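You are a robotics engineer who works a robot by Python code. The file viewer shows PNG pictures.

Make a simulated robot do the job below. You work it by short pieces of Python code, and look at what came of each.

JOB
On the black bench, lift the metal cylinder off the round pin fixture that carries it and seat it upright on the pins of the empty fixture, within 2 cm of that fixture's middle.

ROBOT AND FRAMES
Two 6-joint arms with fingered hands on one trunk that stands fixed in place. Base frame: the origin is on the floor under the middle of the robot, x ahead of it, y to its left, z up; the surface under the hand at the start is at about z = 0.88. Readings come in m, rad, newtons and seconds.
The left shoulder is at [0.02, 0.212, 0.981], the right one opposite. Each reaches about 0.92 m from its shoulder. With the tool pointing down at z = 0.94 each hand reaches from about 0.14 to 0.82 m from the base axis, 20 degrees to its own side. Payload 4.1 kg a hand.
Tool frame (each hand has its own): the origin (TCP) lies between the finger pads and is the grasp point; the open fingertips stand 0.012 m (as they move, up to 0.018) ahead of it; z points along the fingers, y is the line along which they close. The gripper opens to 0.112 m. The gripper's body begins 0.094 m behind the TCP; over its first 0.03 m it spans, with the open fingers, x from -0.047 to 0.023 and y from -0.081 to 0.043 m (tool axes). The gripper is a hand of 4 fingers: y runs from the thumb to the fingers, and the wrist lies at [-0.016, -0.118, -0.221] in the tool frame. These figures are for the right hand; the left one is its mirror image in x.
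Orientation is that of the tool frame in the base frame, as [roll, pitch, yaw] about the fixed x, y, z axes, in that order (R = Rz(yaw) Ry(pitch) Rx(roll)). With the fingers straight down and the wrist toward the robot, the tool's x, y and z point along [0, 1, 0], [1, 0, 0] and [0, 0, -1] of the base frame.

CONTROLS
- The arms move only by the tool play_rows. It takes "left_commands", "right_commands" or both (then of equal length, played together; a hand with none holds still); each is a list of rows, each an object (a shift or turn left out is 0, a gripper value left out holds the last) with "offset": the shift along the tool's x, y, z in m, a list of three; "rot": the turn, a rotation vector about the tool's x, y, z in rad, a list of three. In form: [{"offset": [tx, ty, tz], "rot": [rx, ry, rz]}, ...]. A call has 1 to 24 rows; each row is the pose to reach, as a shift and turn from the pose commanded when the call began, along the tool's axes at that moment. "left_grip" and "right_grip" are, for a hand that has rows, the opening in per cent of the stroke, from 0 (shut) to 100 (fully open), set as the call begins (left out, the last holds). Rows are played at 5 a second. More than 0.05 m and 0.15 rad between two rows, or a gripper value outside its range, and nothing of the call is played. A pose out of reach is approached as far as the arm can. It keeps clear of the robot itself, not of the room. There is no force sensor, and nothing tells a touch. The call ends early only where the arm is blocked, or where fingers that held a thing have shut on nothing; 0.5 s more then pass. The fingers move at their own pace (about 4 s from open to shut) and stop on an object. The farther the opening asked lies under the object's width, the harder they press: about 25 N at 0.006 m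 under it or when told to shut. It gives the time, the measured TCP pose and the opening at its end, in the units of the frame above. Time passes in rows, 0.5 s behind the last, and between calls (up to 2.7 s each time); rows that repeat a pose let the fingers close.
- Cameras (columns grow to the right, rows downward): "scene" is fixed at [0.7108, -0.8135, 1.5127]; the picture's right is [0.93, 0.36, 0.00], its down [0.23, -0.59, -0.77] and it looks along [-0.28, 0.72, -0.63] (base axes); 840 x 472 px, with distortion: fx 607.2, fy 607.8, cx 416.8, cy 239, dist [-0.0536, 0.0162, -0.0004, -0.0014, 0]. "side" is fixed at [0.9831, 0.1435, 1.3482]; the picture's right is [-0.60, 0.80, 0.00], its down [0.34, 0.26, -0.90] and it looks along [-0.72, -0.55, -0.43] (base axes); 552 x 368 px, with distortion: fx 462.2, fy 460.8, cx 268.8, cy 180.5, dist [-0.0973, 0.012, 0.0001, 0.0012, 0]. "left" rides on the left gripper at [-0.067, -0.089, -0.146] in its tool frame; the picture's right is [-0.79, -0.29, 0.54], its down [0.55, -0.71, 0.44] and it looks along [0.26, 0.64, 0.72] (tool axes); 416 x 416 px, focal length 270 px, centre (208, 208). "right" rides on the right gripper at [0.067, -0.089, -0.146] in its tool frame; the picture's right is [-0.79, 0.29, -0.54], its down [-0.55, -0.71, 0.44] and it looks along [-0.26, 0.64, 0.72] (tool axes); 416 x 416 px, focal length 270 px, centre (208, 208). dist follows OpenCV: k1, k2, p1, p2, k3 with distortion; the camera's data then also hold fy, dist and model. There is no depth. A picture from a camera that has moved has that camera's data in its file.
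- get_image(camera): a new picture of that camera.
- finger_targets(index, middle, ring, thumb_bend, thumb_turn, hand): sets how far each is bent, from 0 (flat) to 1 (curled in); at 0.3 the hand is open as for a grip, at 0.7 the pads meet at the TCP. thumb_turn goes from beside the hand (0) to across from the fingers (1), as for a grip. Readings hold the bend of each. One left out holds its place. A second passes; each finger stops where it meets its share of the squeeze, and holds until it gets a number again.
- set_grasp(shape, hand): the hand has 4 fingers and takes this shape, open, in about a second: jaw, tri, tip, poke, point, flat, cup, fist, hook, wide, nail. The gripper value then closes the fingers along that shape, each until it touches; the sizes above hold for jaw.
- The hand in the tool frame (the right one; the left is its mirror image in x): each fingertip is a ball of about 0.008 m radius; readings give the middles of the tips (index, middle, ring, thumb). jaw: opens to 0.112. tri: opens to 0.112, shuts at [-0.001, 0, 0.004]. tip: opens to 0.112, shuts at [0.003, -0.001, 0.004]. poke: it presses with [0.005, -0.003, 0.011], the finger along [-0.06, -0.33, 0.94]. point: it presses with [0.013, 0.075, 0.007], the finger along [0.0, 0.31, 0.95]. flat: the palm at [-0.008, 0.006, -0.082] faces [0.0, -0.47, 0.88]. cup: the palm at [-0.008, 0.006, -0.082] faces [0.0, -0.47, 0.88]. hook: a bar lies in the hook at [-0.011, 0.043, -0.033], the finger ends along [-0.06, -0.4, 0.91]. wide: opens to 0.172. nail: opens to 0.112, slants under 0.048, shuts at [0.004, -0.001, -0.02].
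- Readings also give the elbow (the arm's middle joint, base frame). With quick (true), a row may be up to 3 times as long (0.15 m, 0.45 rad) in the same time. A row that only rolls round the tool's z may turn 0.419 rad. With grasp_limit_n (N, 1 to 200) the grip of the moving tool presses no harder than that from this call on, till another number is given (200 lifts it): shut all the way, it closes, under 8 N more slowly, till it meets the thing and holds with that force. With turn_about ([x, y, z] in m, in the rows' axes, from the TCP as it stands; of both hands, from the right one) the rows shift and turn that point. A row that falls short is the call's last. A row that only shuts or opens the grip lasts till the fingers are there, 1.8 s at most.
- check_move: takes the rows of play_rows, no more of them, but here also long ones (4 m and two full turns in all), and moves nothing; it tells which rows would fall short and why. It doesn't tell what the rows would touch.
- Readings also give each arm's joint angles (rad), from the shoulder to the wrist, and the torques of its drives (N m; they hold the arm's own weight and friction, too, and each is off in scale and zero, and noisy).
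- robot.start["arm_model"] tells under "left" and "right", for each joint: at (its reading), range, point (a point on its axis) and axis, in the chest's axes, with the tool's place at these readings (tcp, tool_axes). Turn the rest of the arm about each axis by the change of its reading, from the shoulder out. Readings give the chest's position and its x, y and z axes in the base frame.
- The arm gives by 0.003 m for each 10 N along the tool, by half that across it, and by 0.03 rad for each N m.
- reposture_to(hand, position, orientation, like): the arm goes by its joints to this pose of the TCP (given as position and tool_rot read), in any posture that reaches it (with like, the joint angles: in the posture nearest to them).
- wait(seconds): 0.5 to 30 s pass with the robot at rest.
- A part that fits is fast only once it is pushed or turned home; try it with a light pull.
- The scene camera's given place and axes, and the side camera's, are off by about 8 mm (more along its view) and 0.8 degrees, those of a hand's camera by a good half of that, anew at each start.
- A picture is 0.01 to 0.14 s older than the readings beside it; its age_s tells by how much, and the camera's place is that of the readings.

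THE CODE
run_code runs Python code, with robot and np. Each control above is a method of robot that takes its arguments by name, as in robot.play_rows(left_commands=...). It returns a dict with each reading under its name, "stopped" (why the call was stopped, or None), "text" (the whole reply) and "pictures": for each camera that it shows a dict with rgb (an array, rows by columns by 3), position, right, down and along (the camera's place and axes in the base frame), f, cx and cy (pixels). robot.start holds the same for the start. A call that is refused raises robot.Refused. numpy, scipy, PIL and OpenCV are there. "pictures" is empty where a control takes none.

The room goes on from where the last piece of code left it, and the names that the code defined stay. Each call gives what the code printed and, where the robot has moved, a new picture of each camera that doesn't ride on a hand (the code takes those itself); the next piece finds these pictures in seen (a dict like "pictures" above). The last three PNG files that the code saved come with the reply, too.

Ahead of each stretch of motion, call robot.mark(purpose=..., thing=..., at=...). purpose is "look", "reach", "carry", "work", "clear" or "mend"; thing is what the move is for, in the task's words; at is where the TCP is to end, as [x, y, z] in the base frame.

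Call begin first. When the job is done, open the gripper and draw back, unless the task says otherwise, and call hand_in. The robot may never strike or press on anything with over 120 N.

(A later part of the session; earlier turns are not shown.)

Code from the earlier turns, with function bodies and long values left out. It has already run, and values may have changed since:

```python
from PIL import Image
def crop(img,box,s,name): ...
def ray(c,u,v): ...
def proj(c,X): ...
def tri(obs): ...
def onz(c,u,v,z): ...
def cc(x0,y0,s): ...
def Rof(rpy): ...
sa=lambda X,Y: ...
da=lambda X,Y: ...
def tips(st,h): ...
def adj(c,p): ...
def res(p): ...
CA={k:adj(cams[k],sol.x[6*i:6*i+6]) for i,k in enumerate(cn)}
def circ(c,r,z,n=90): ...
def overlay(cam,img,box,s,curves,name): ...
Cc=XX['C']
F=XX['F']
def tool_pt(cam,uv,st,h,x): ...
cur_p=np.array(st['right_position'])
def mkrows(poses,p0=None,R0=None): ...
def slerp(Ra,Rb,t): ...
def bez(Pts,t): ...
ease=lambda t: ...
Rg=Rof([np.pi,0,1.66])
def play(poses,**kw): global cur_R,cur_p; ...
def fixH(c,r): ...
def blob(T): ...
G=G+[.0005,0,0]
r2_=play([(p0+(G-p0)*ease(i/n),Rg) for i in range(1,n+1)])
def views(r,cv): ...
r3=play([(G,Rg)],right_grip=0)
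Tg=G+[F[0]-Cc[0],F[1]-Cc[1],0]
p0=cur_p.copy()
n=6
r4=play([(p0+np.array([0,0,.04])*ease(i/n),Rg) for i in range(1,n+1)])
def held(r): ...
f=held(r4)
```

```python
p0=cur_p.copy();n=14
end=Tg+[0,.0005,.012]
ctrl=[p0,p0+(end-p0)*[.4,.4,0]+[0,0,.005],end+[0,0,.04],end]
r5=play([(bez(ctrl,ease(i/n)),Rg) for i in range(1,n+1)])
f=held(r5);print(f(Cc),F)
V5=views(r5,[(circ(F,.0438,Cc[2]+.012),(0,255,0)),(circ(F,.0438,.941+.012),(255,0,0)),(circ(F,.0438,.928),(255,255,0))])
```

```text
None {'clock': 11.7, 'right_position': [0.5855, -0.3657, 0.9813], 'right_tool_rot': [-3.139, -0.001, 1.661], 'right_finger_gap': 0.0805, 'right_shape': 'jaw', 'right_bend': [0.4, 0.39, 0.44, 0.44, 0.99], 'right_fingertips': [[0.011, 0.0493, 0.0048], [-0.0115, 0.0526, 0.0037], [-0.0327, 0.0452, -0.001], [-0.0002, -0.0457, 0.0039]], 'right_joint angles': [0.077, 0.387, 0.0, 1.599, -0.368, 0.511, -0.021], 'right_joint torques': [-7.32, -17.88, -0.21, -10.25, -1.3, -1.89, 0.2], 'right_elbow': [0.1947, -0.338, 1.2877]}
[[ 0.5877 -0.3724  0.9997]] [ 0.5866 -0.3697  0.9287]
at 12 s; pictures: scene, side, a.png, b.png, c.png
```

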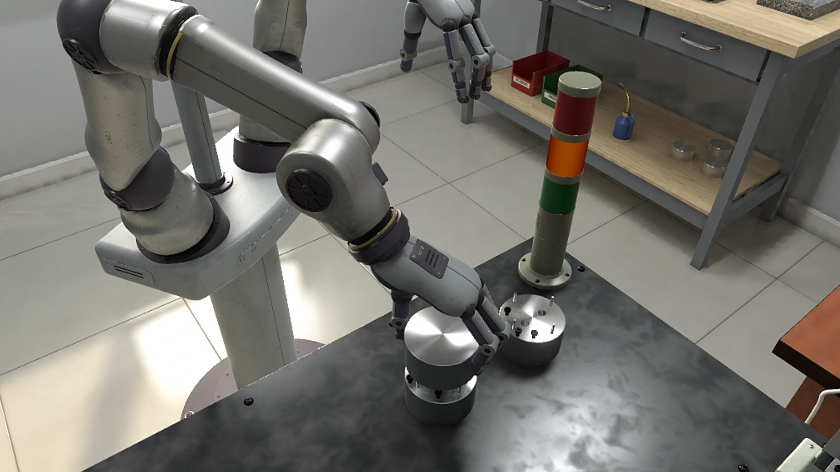

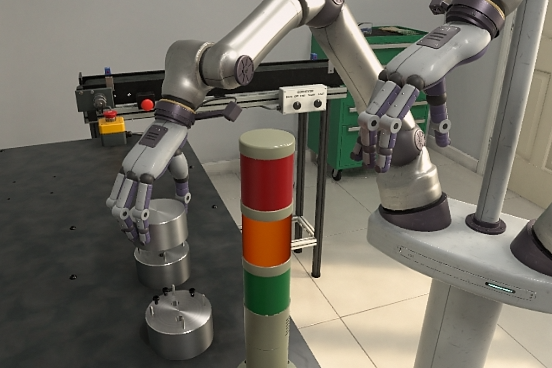

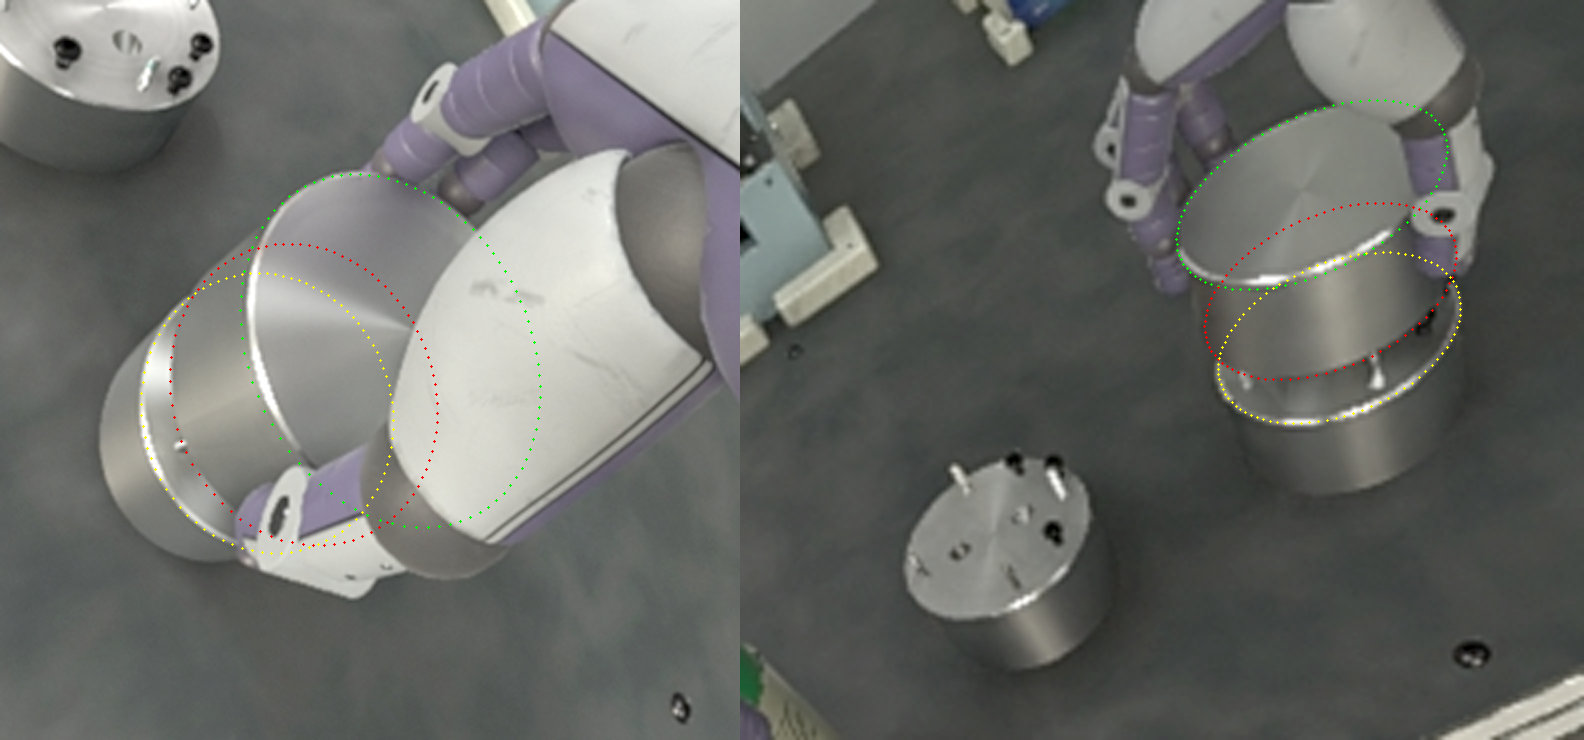

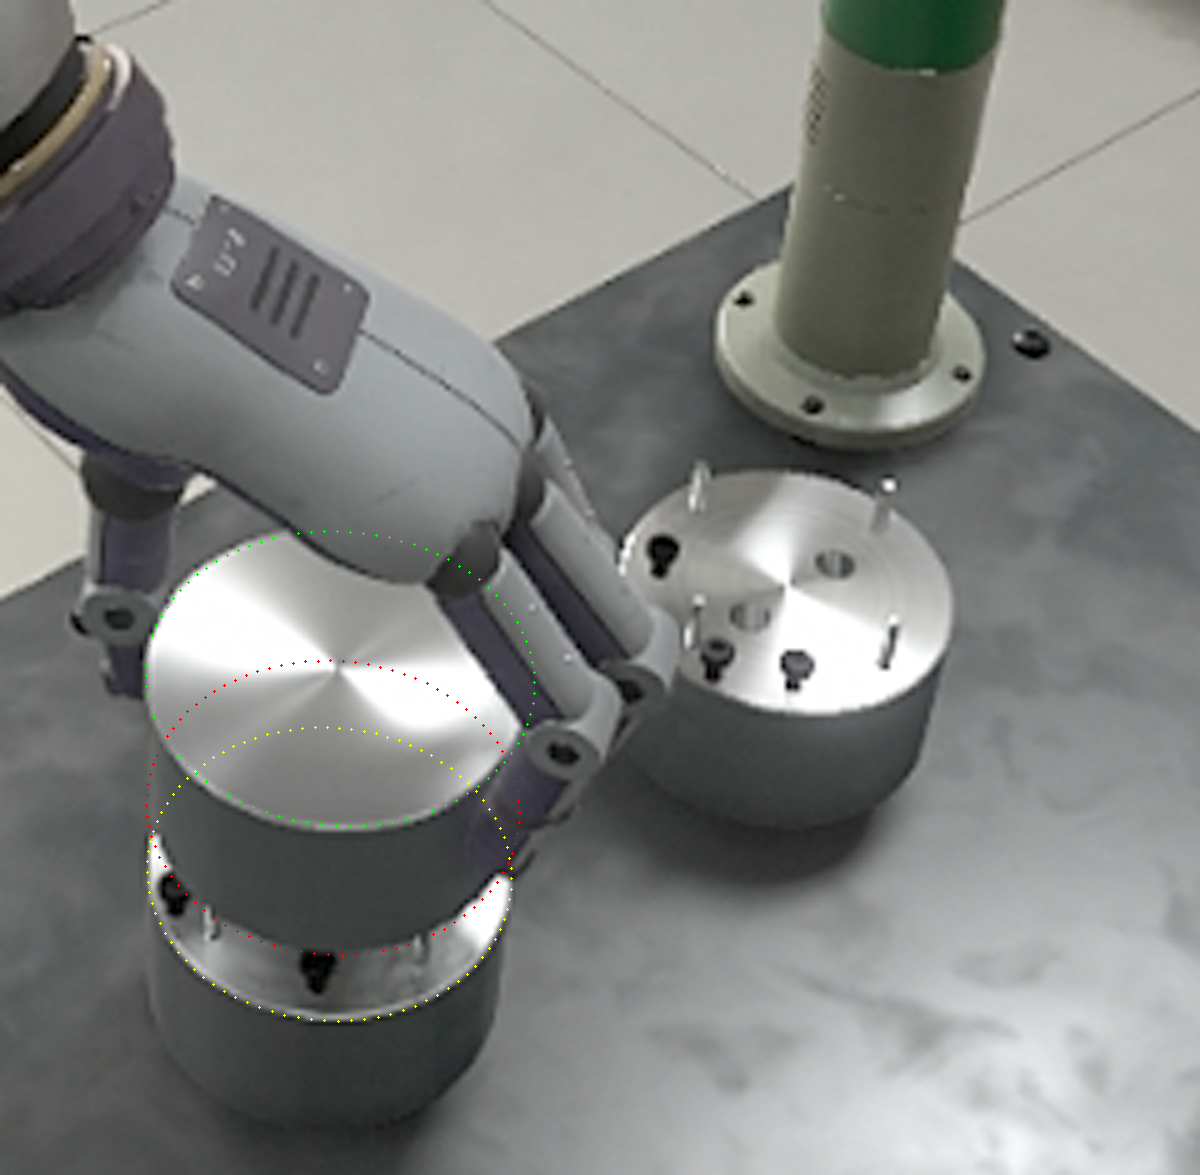

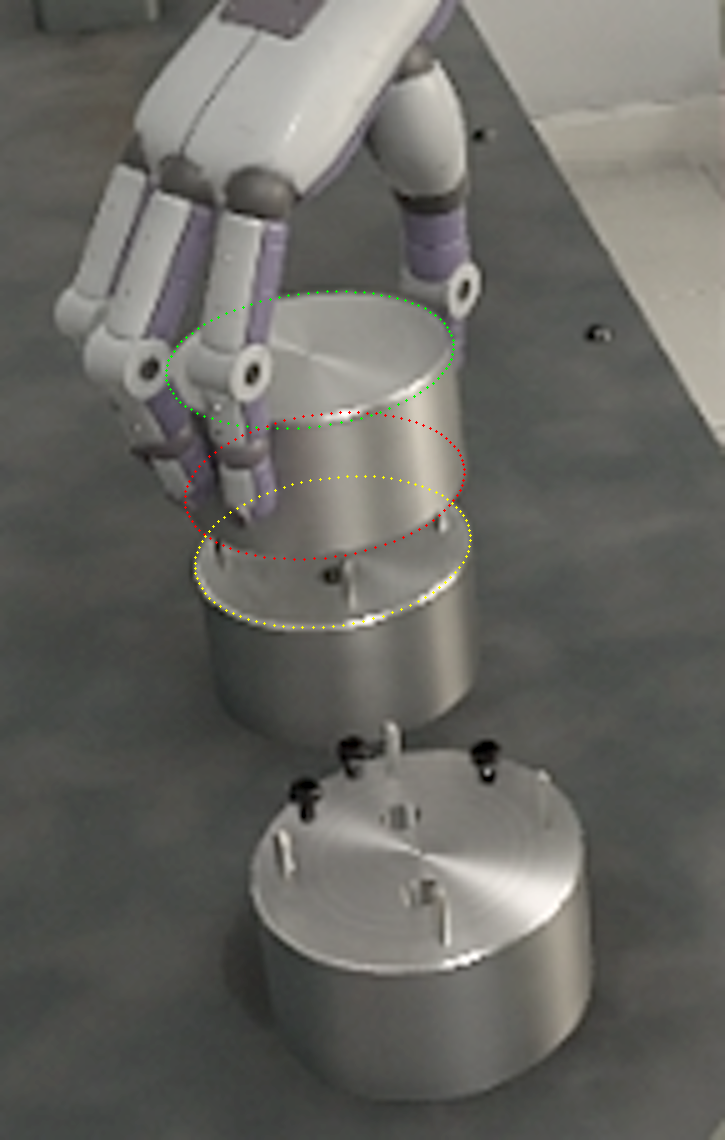

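```python
p0=cur_p.copy();n=6
end=Tg+[0,.0008,-.0015]
r6=play([(p0+(end-p0)*ease(i/n),Rg) for i in range(1,n+1)])
cvF=[(circ(F,.0438,Cc[2]),(0,255,0)),(circ(F,.0438,.941),(255,0,0)),(circ(F,.0438,.928),(255,255,0))]
V6=views(r6,cvF)
```

```text
None {'clock': 13.1, 'right_position': [0.5851, -0.3646, 0.9692], 'right_tool_rot': [-3.139, 0.001, 1.661], 'right_finger_gap': 0.0777, 'right_shape': 'jaw', 'right_bend': [0.4, 0.39, 0.44, 0.46, 0.99], 'right_fingertips': [[0.0112, 0.0475, 0.0053], [-0.0115, 0.0506, 0.0046], [-0.0327, 0.0452, -0.001], [0.0002, -0.0459, 0.0028]], 'right_joint angles': [0.086, 0.398, 0.0, 1.628, -0.387, 0.473, -0.005], 'right_joint torques': [-6.95, -16.79, -0.11, -9.24, -1.05, -1.9, 0.19], 'right_elbow': [0.1966, -0.3417, 1.2831]}
at 13 s; pictures: scene, side, a.png, b.png, c.png
```

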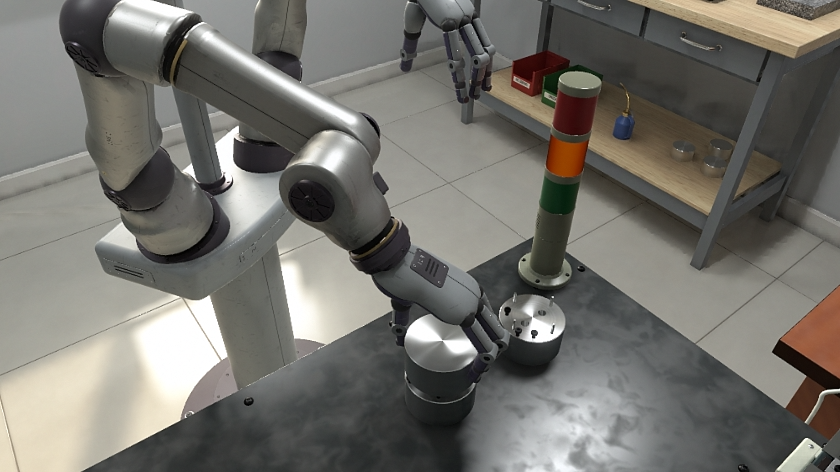

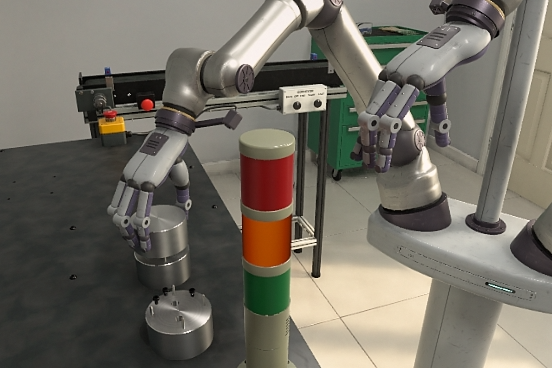

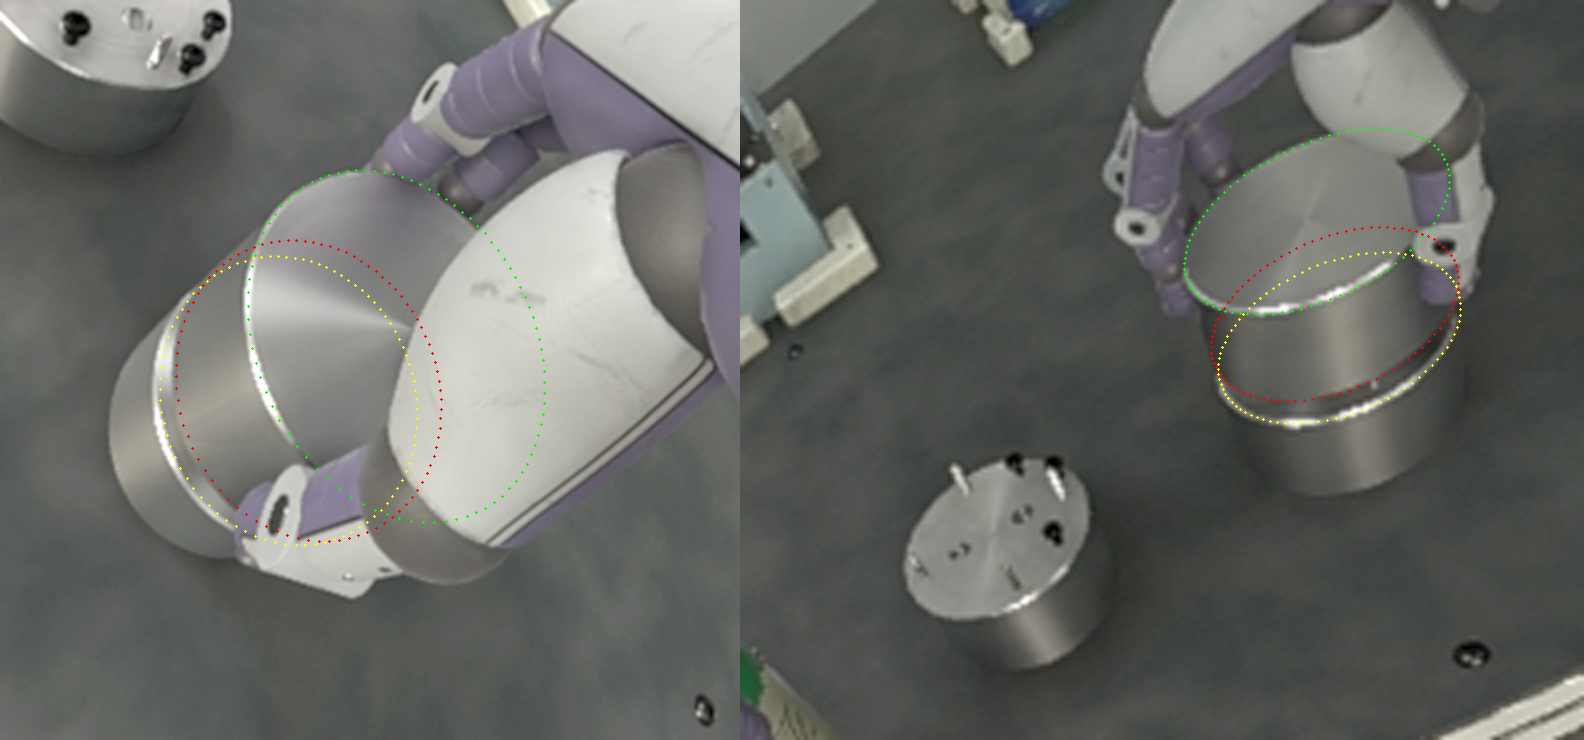

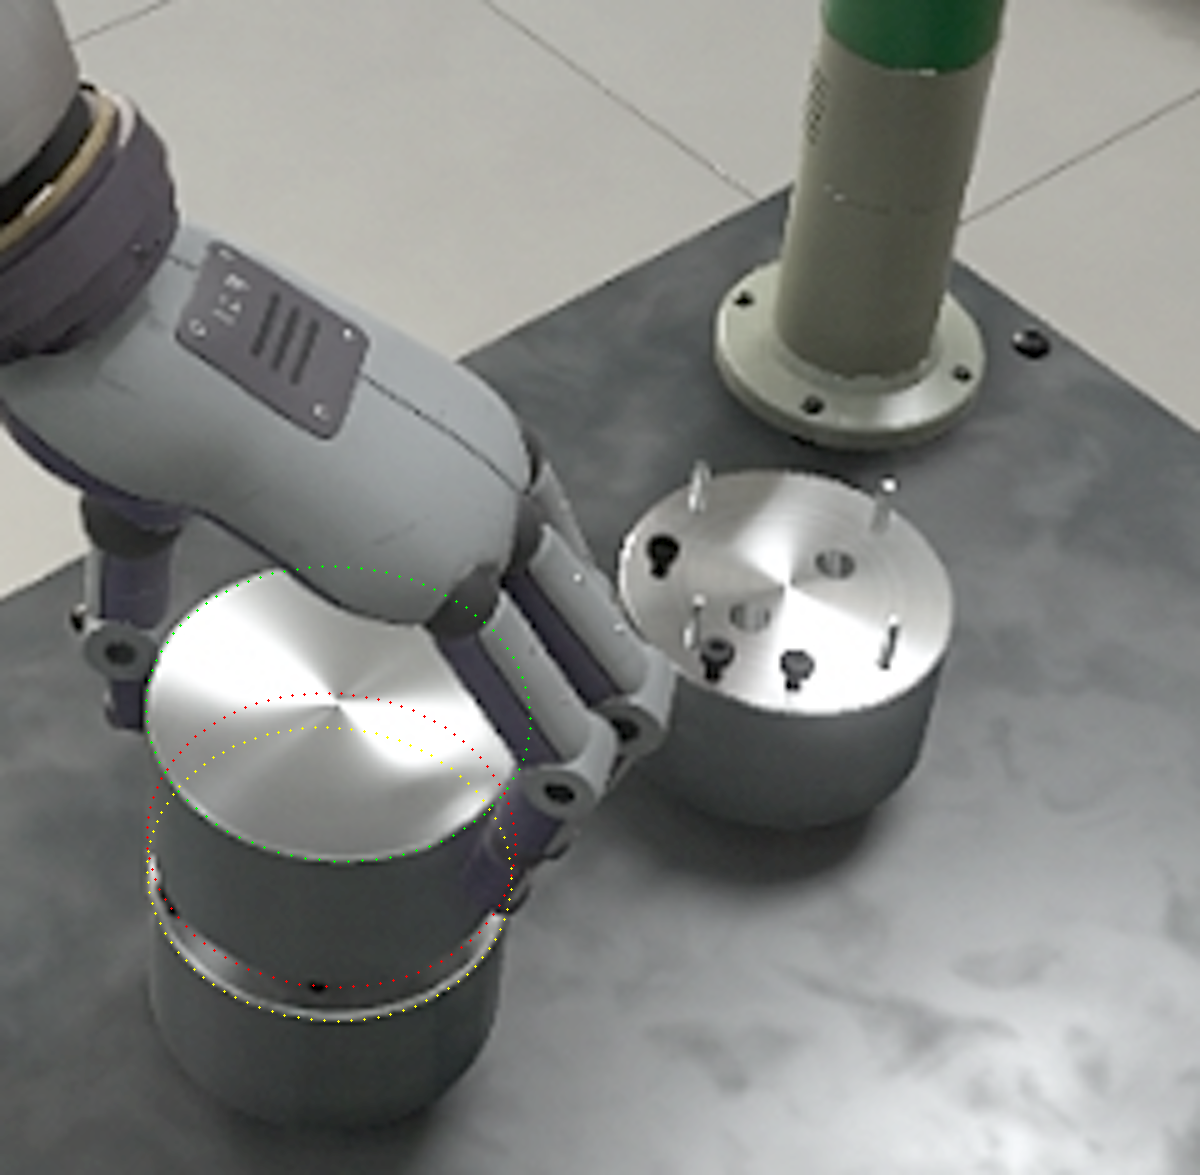

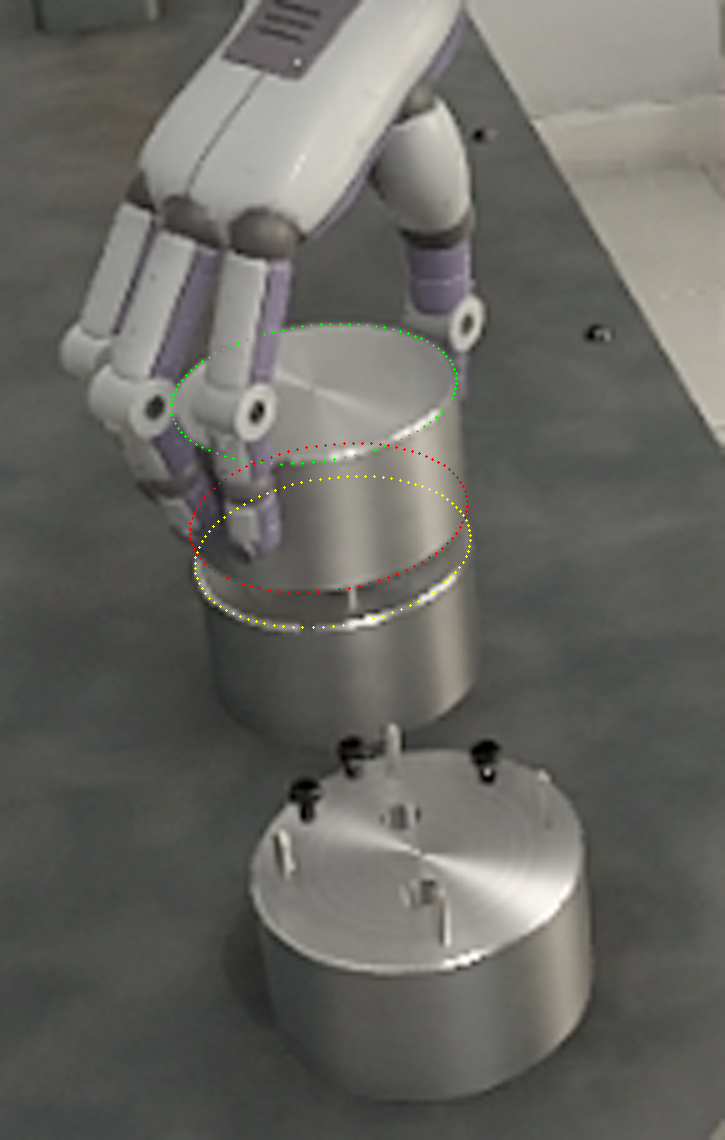

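```python
p0=cur_p.copy();out=p0+[-.06,-.03,.14]
robot.mark(purpose='clear',thing='metal cylinder',at=out.tolist())
r7=play([(p0,Rg)],right_grip=100)
r8=r7
if r7['right_finger_gap']>.104:
    n=11;ctrl=[p0,p0+[0,0,.07],p0+[0,0,.12],out]
    r8=play([(bez(ctrl,ease(i/n)),Rg) for i in range(1,n+1)])
V8=views(r8,cvF)
```

```text
None {'clock': 14.9, 'right_position': [0.5861, -0.3649, 0.9682], 'right_tool_rot': [-3.141, 0.001, 1.661], 'right_finger_gap': 0.1062, 'right_shape': 'jaw', 'right_bend': [0.3, 0.3, 0.3, 0.33, 0.97], 'right_fingertips': [[0.012, 0.063, 0.0037], [-0.0121, 0.0642, 0.0037], [-0.034, 0.0628, -0.0006], [-0.0001, -0.0639, 0.0016]], 'right_joint angles': [0.087, 0.398, 0.0, 1.634, -0.389, 0.466, -0.005], 'right_joint torques': [-6.04, -14.29, -0.23, -7.39, -0.86, -0.91, 0.1], 'right_elbow': [0.1966, -0.3417, 1.2831]}
None {'clock': 17.5, 'right_position': [0.5263, -0.3943, 1.1069], 'right_tool_rot': [3.141, 0.001, 1.661], 'right_finger_gap': 0.1062, 'right_shape': 'jaw', 'right_bend': [0.3, 0.3, 0.3, 0.33, 0.97], 'right_fingertips': [[0.012, 0.063, 0.0037], [-0.0121, 0.0642, 0.0037], [-0.034, 0.0628, -0.0006], [-0.0001, -0.0639, 0.0016]], 'right_joint angles': [0.045, 0.201, 0.0, 1.414, -0.258, 0.876, -0.154], 'right_joint torques': [-5.2, -11.05, -0.38, -7.68, -0.95, -0.82, 0.12], 'right_elbow': [0.1276, -0.3401, 1.3153]}
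at 18 s; pictures: scene, side, a.png, b.png, c.png
```

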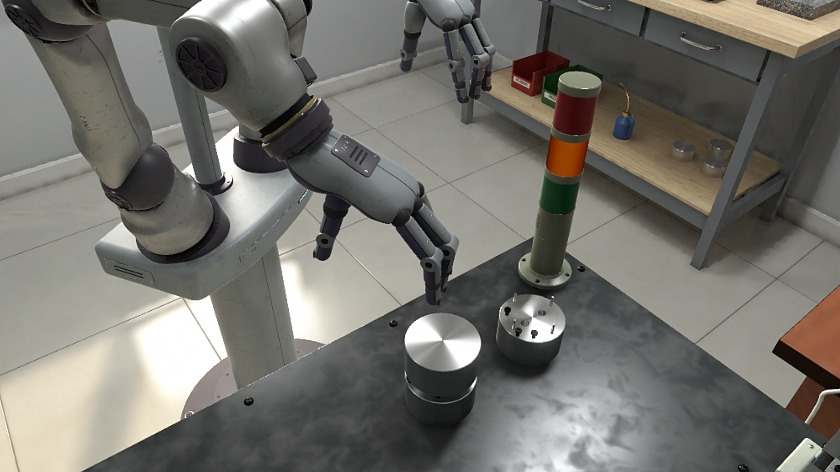

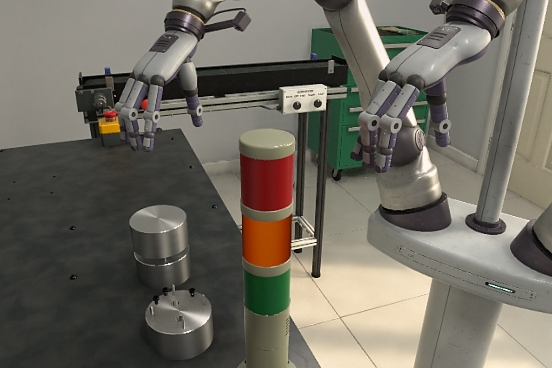

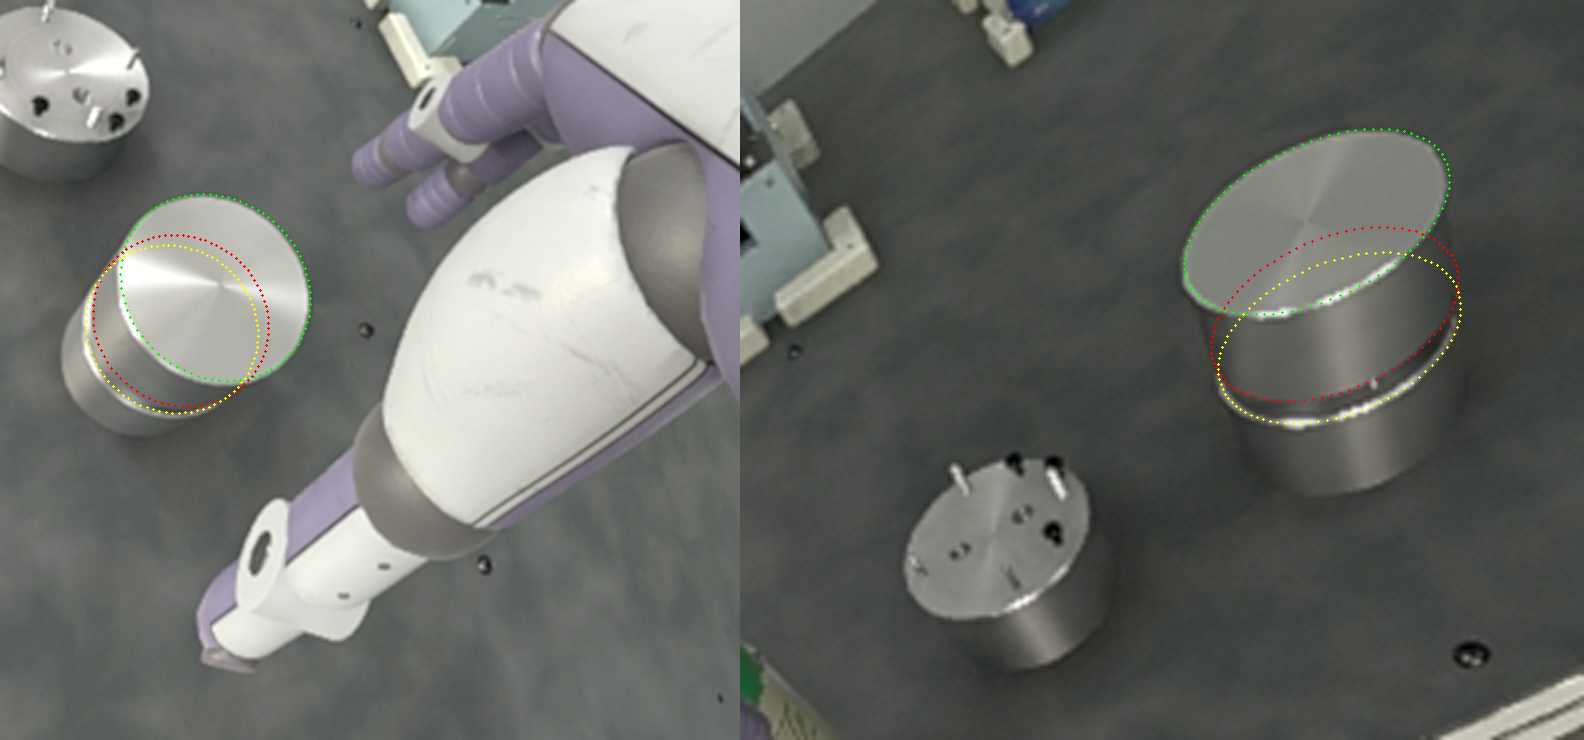

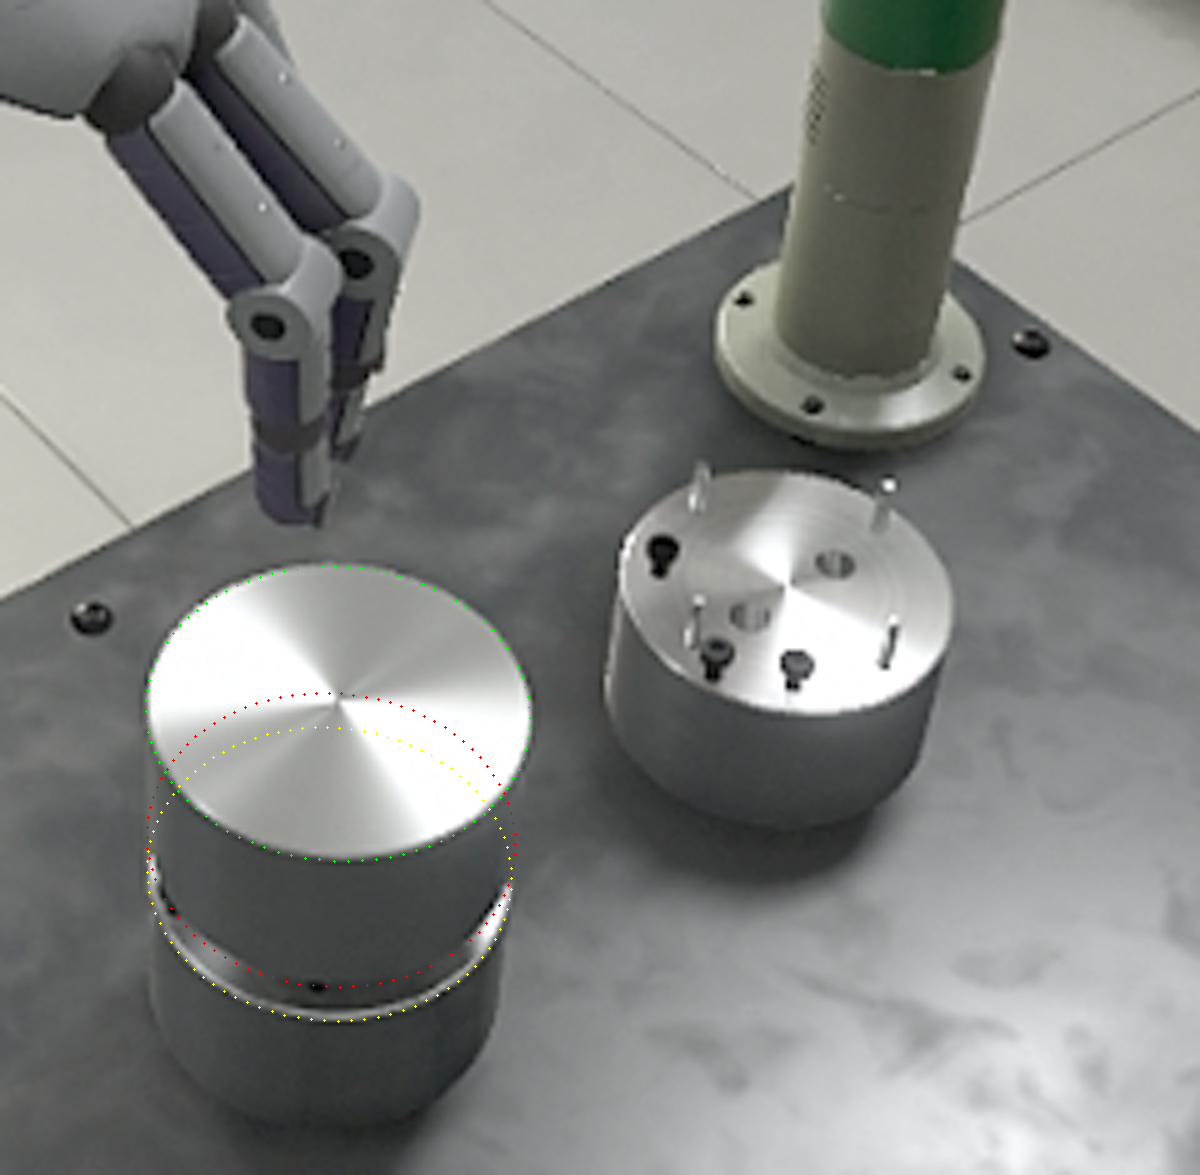

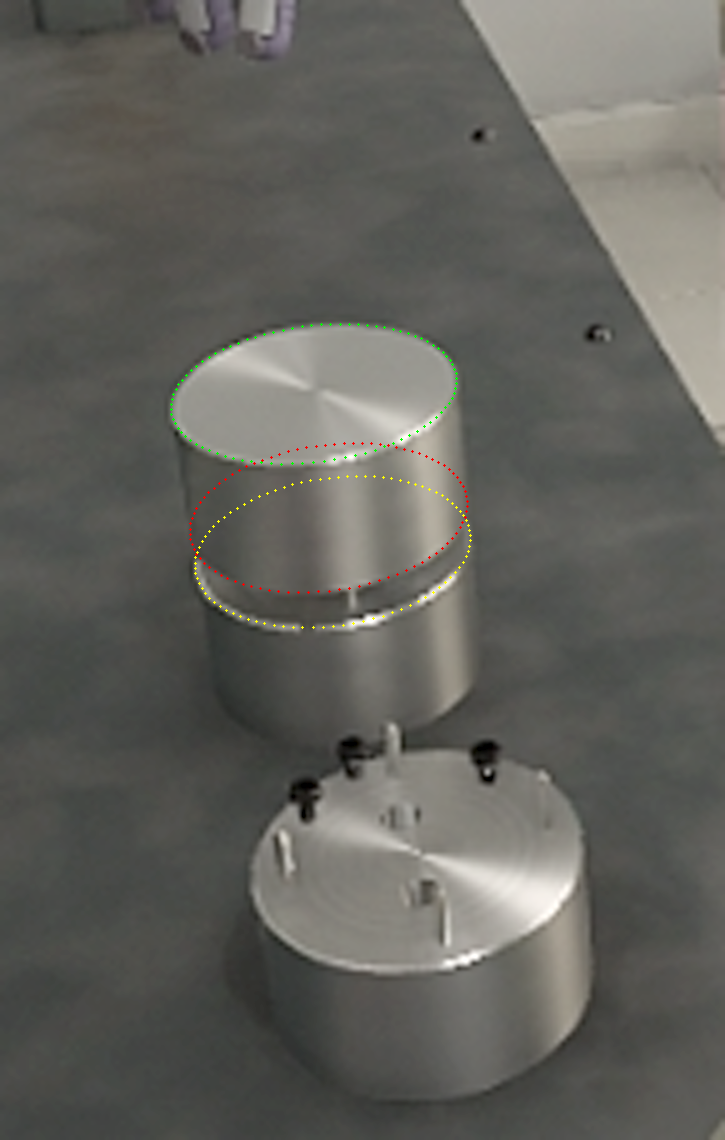

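Request:
hand_in()

```text
Handed in.
```

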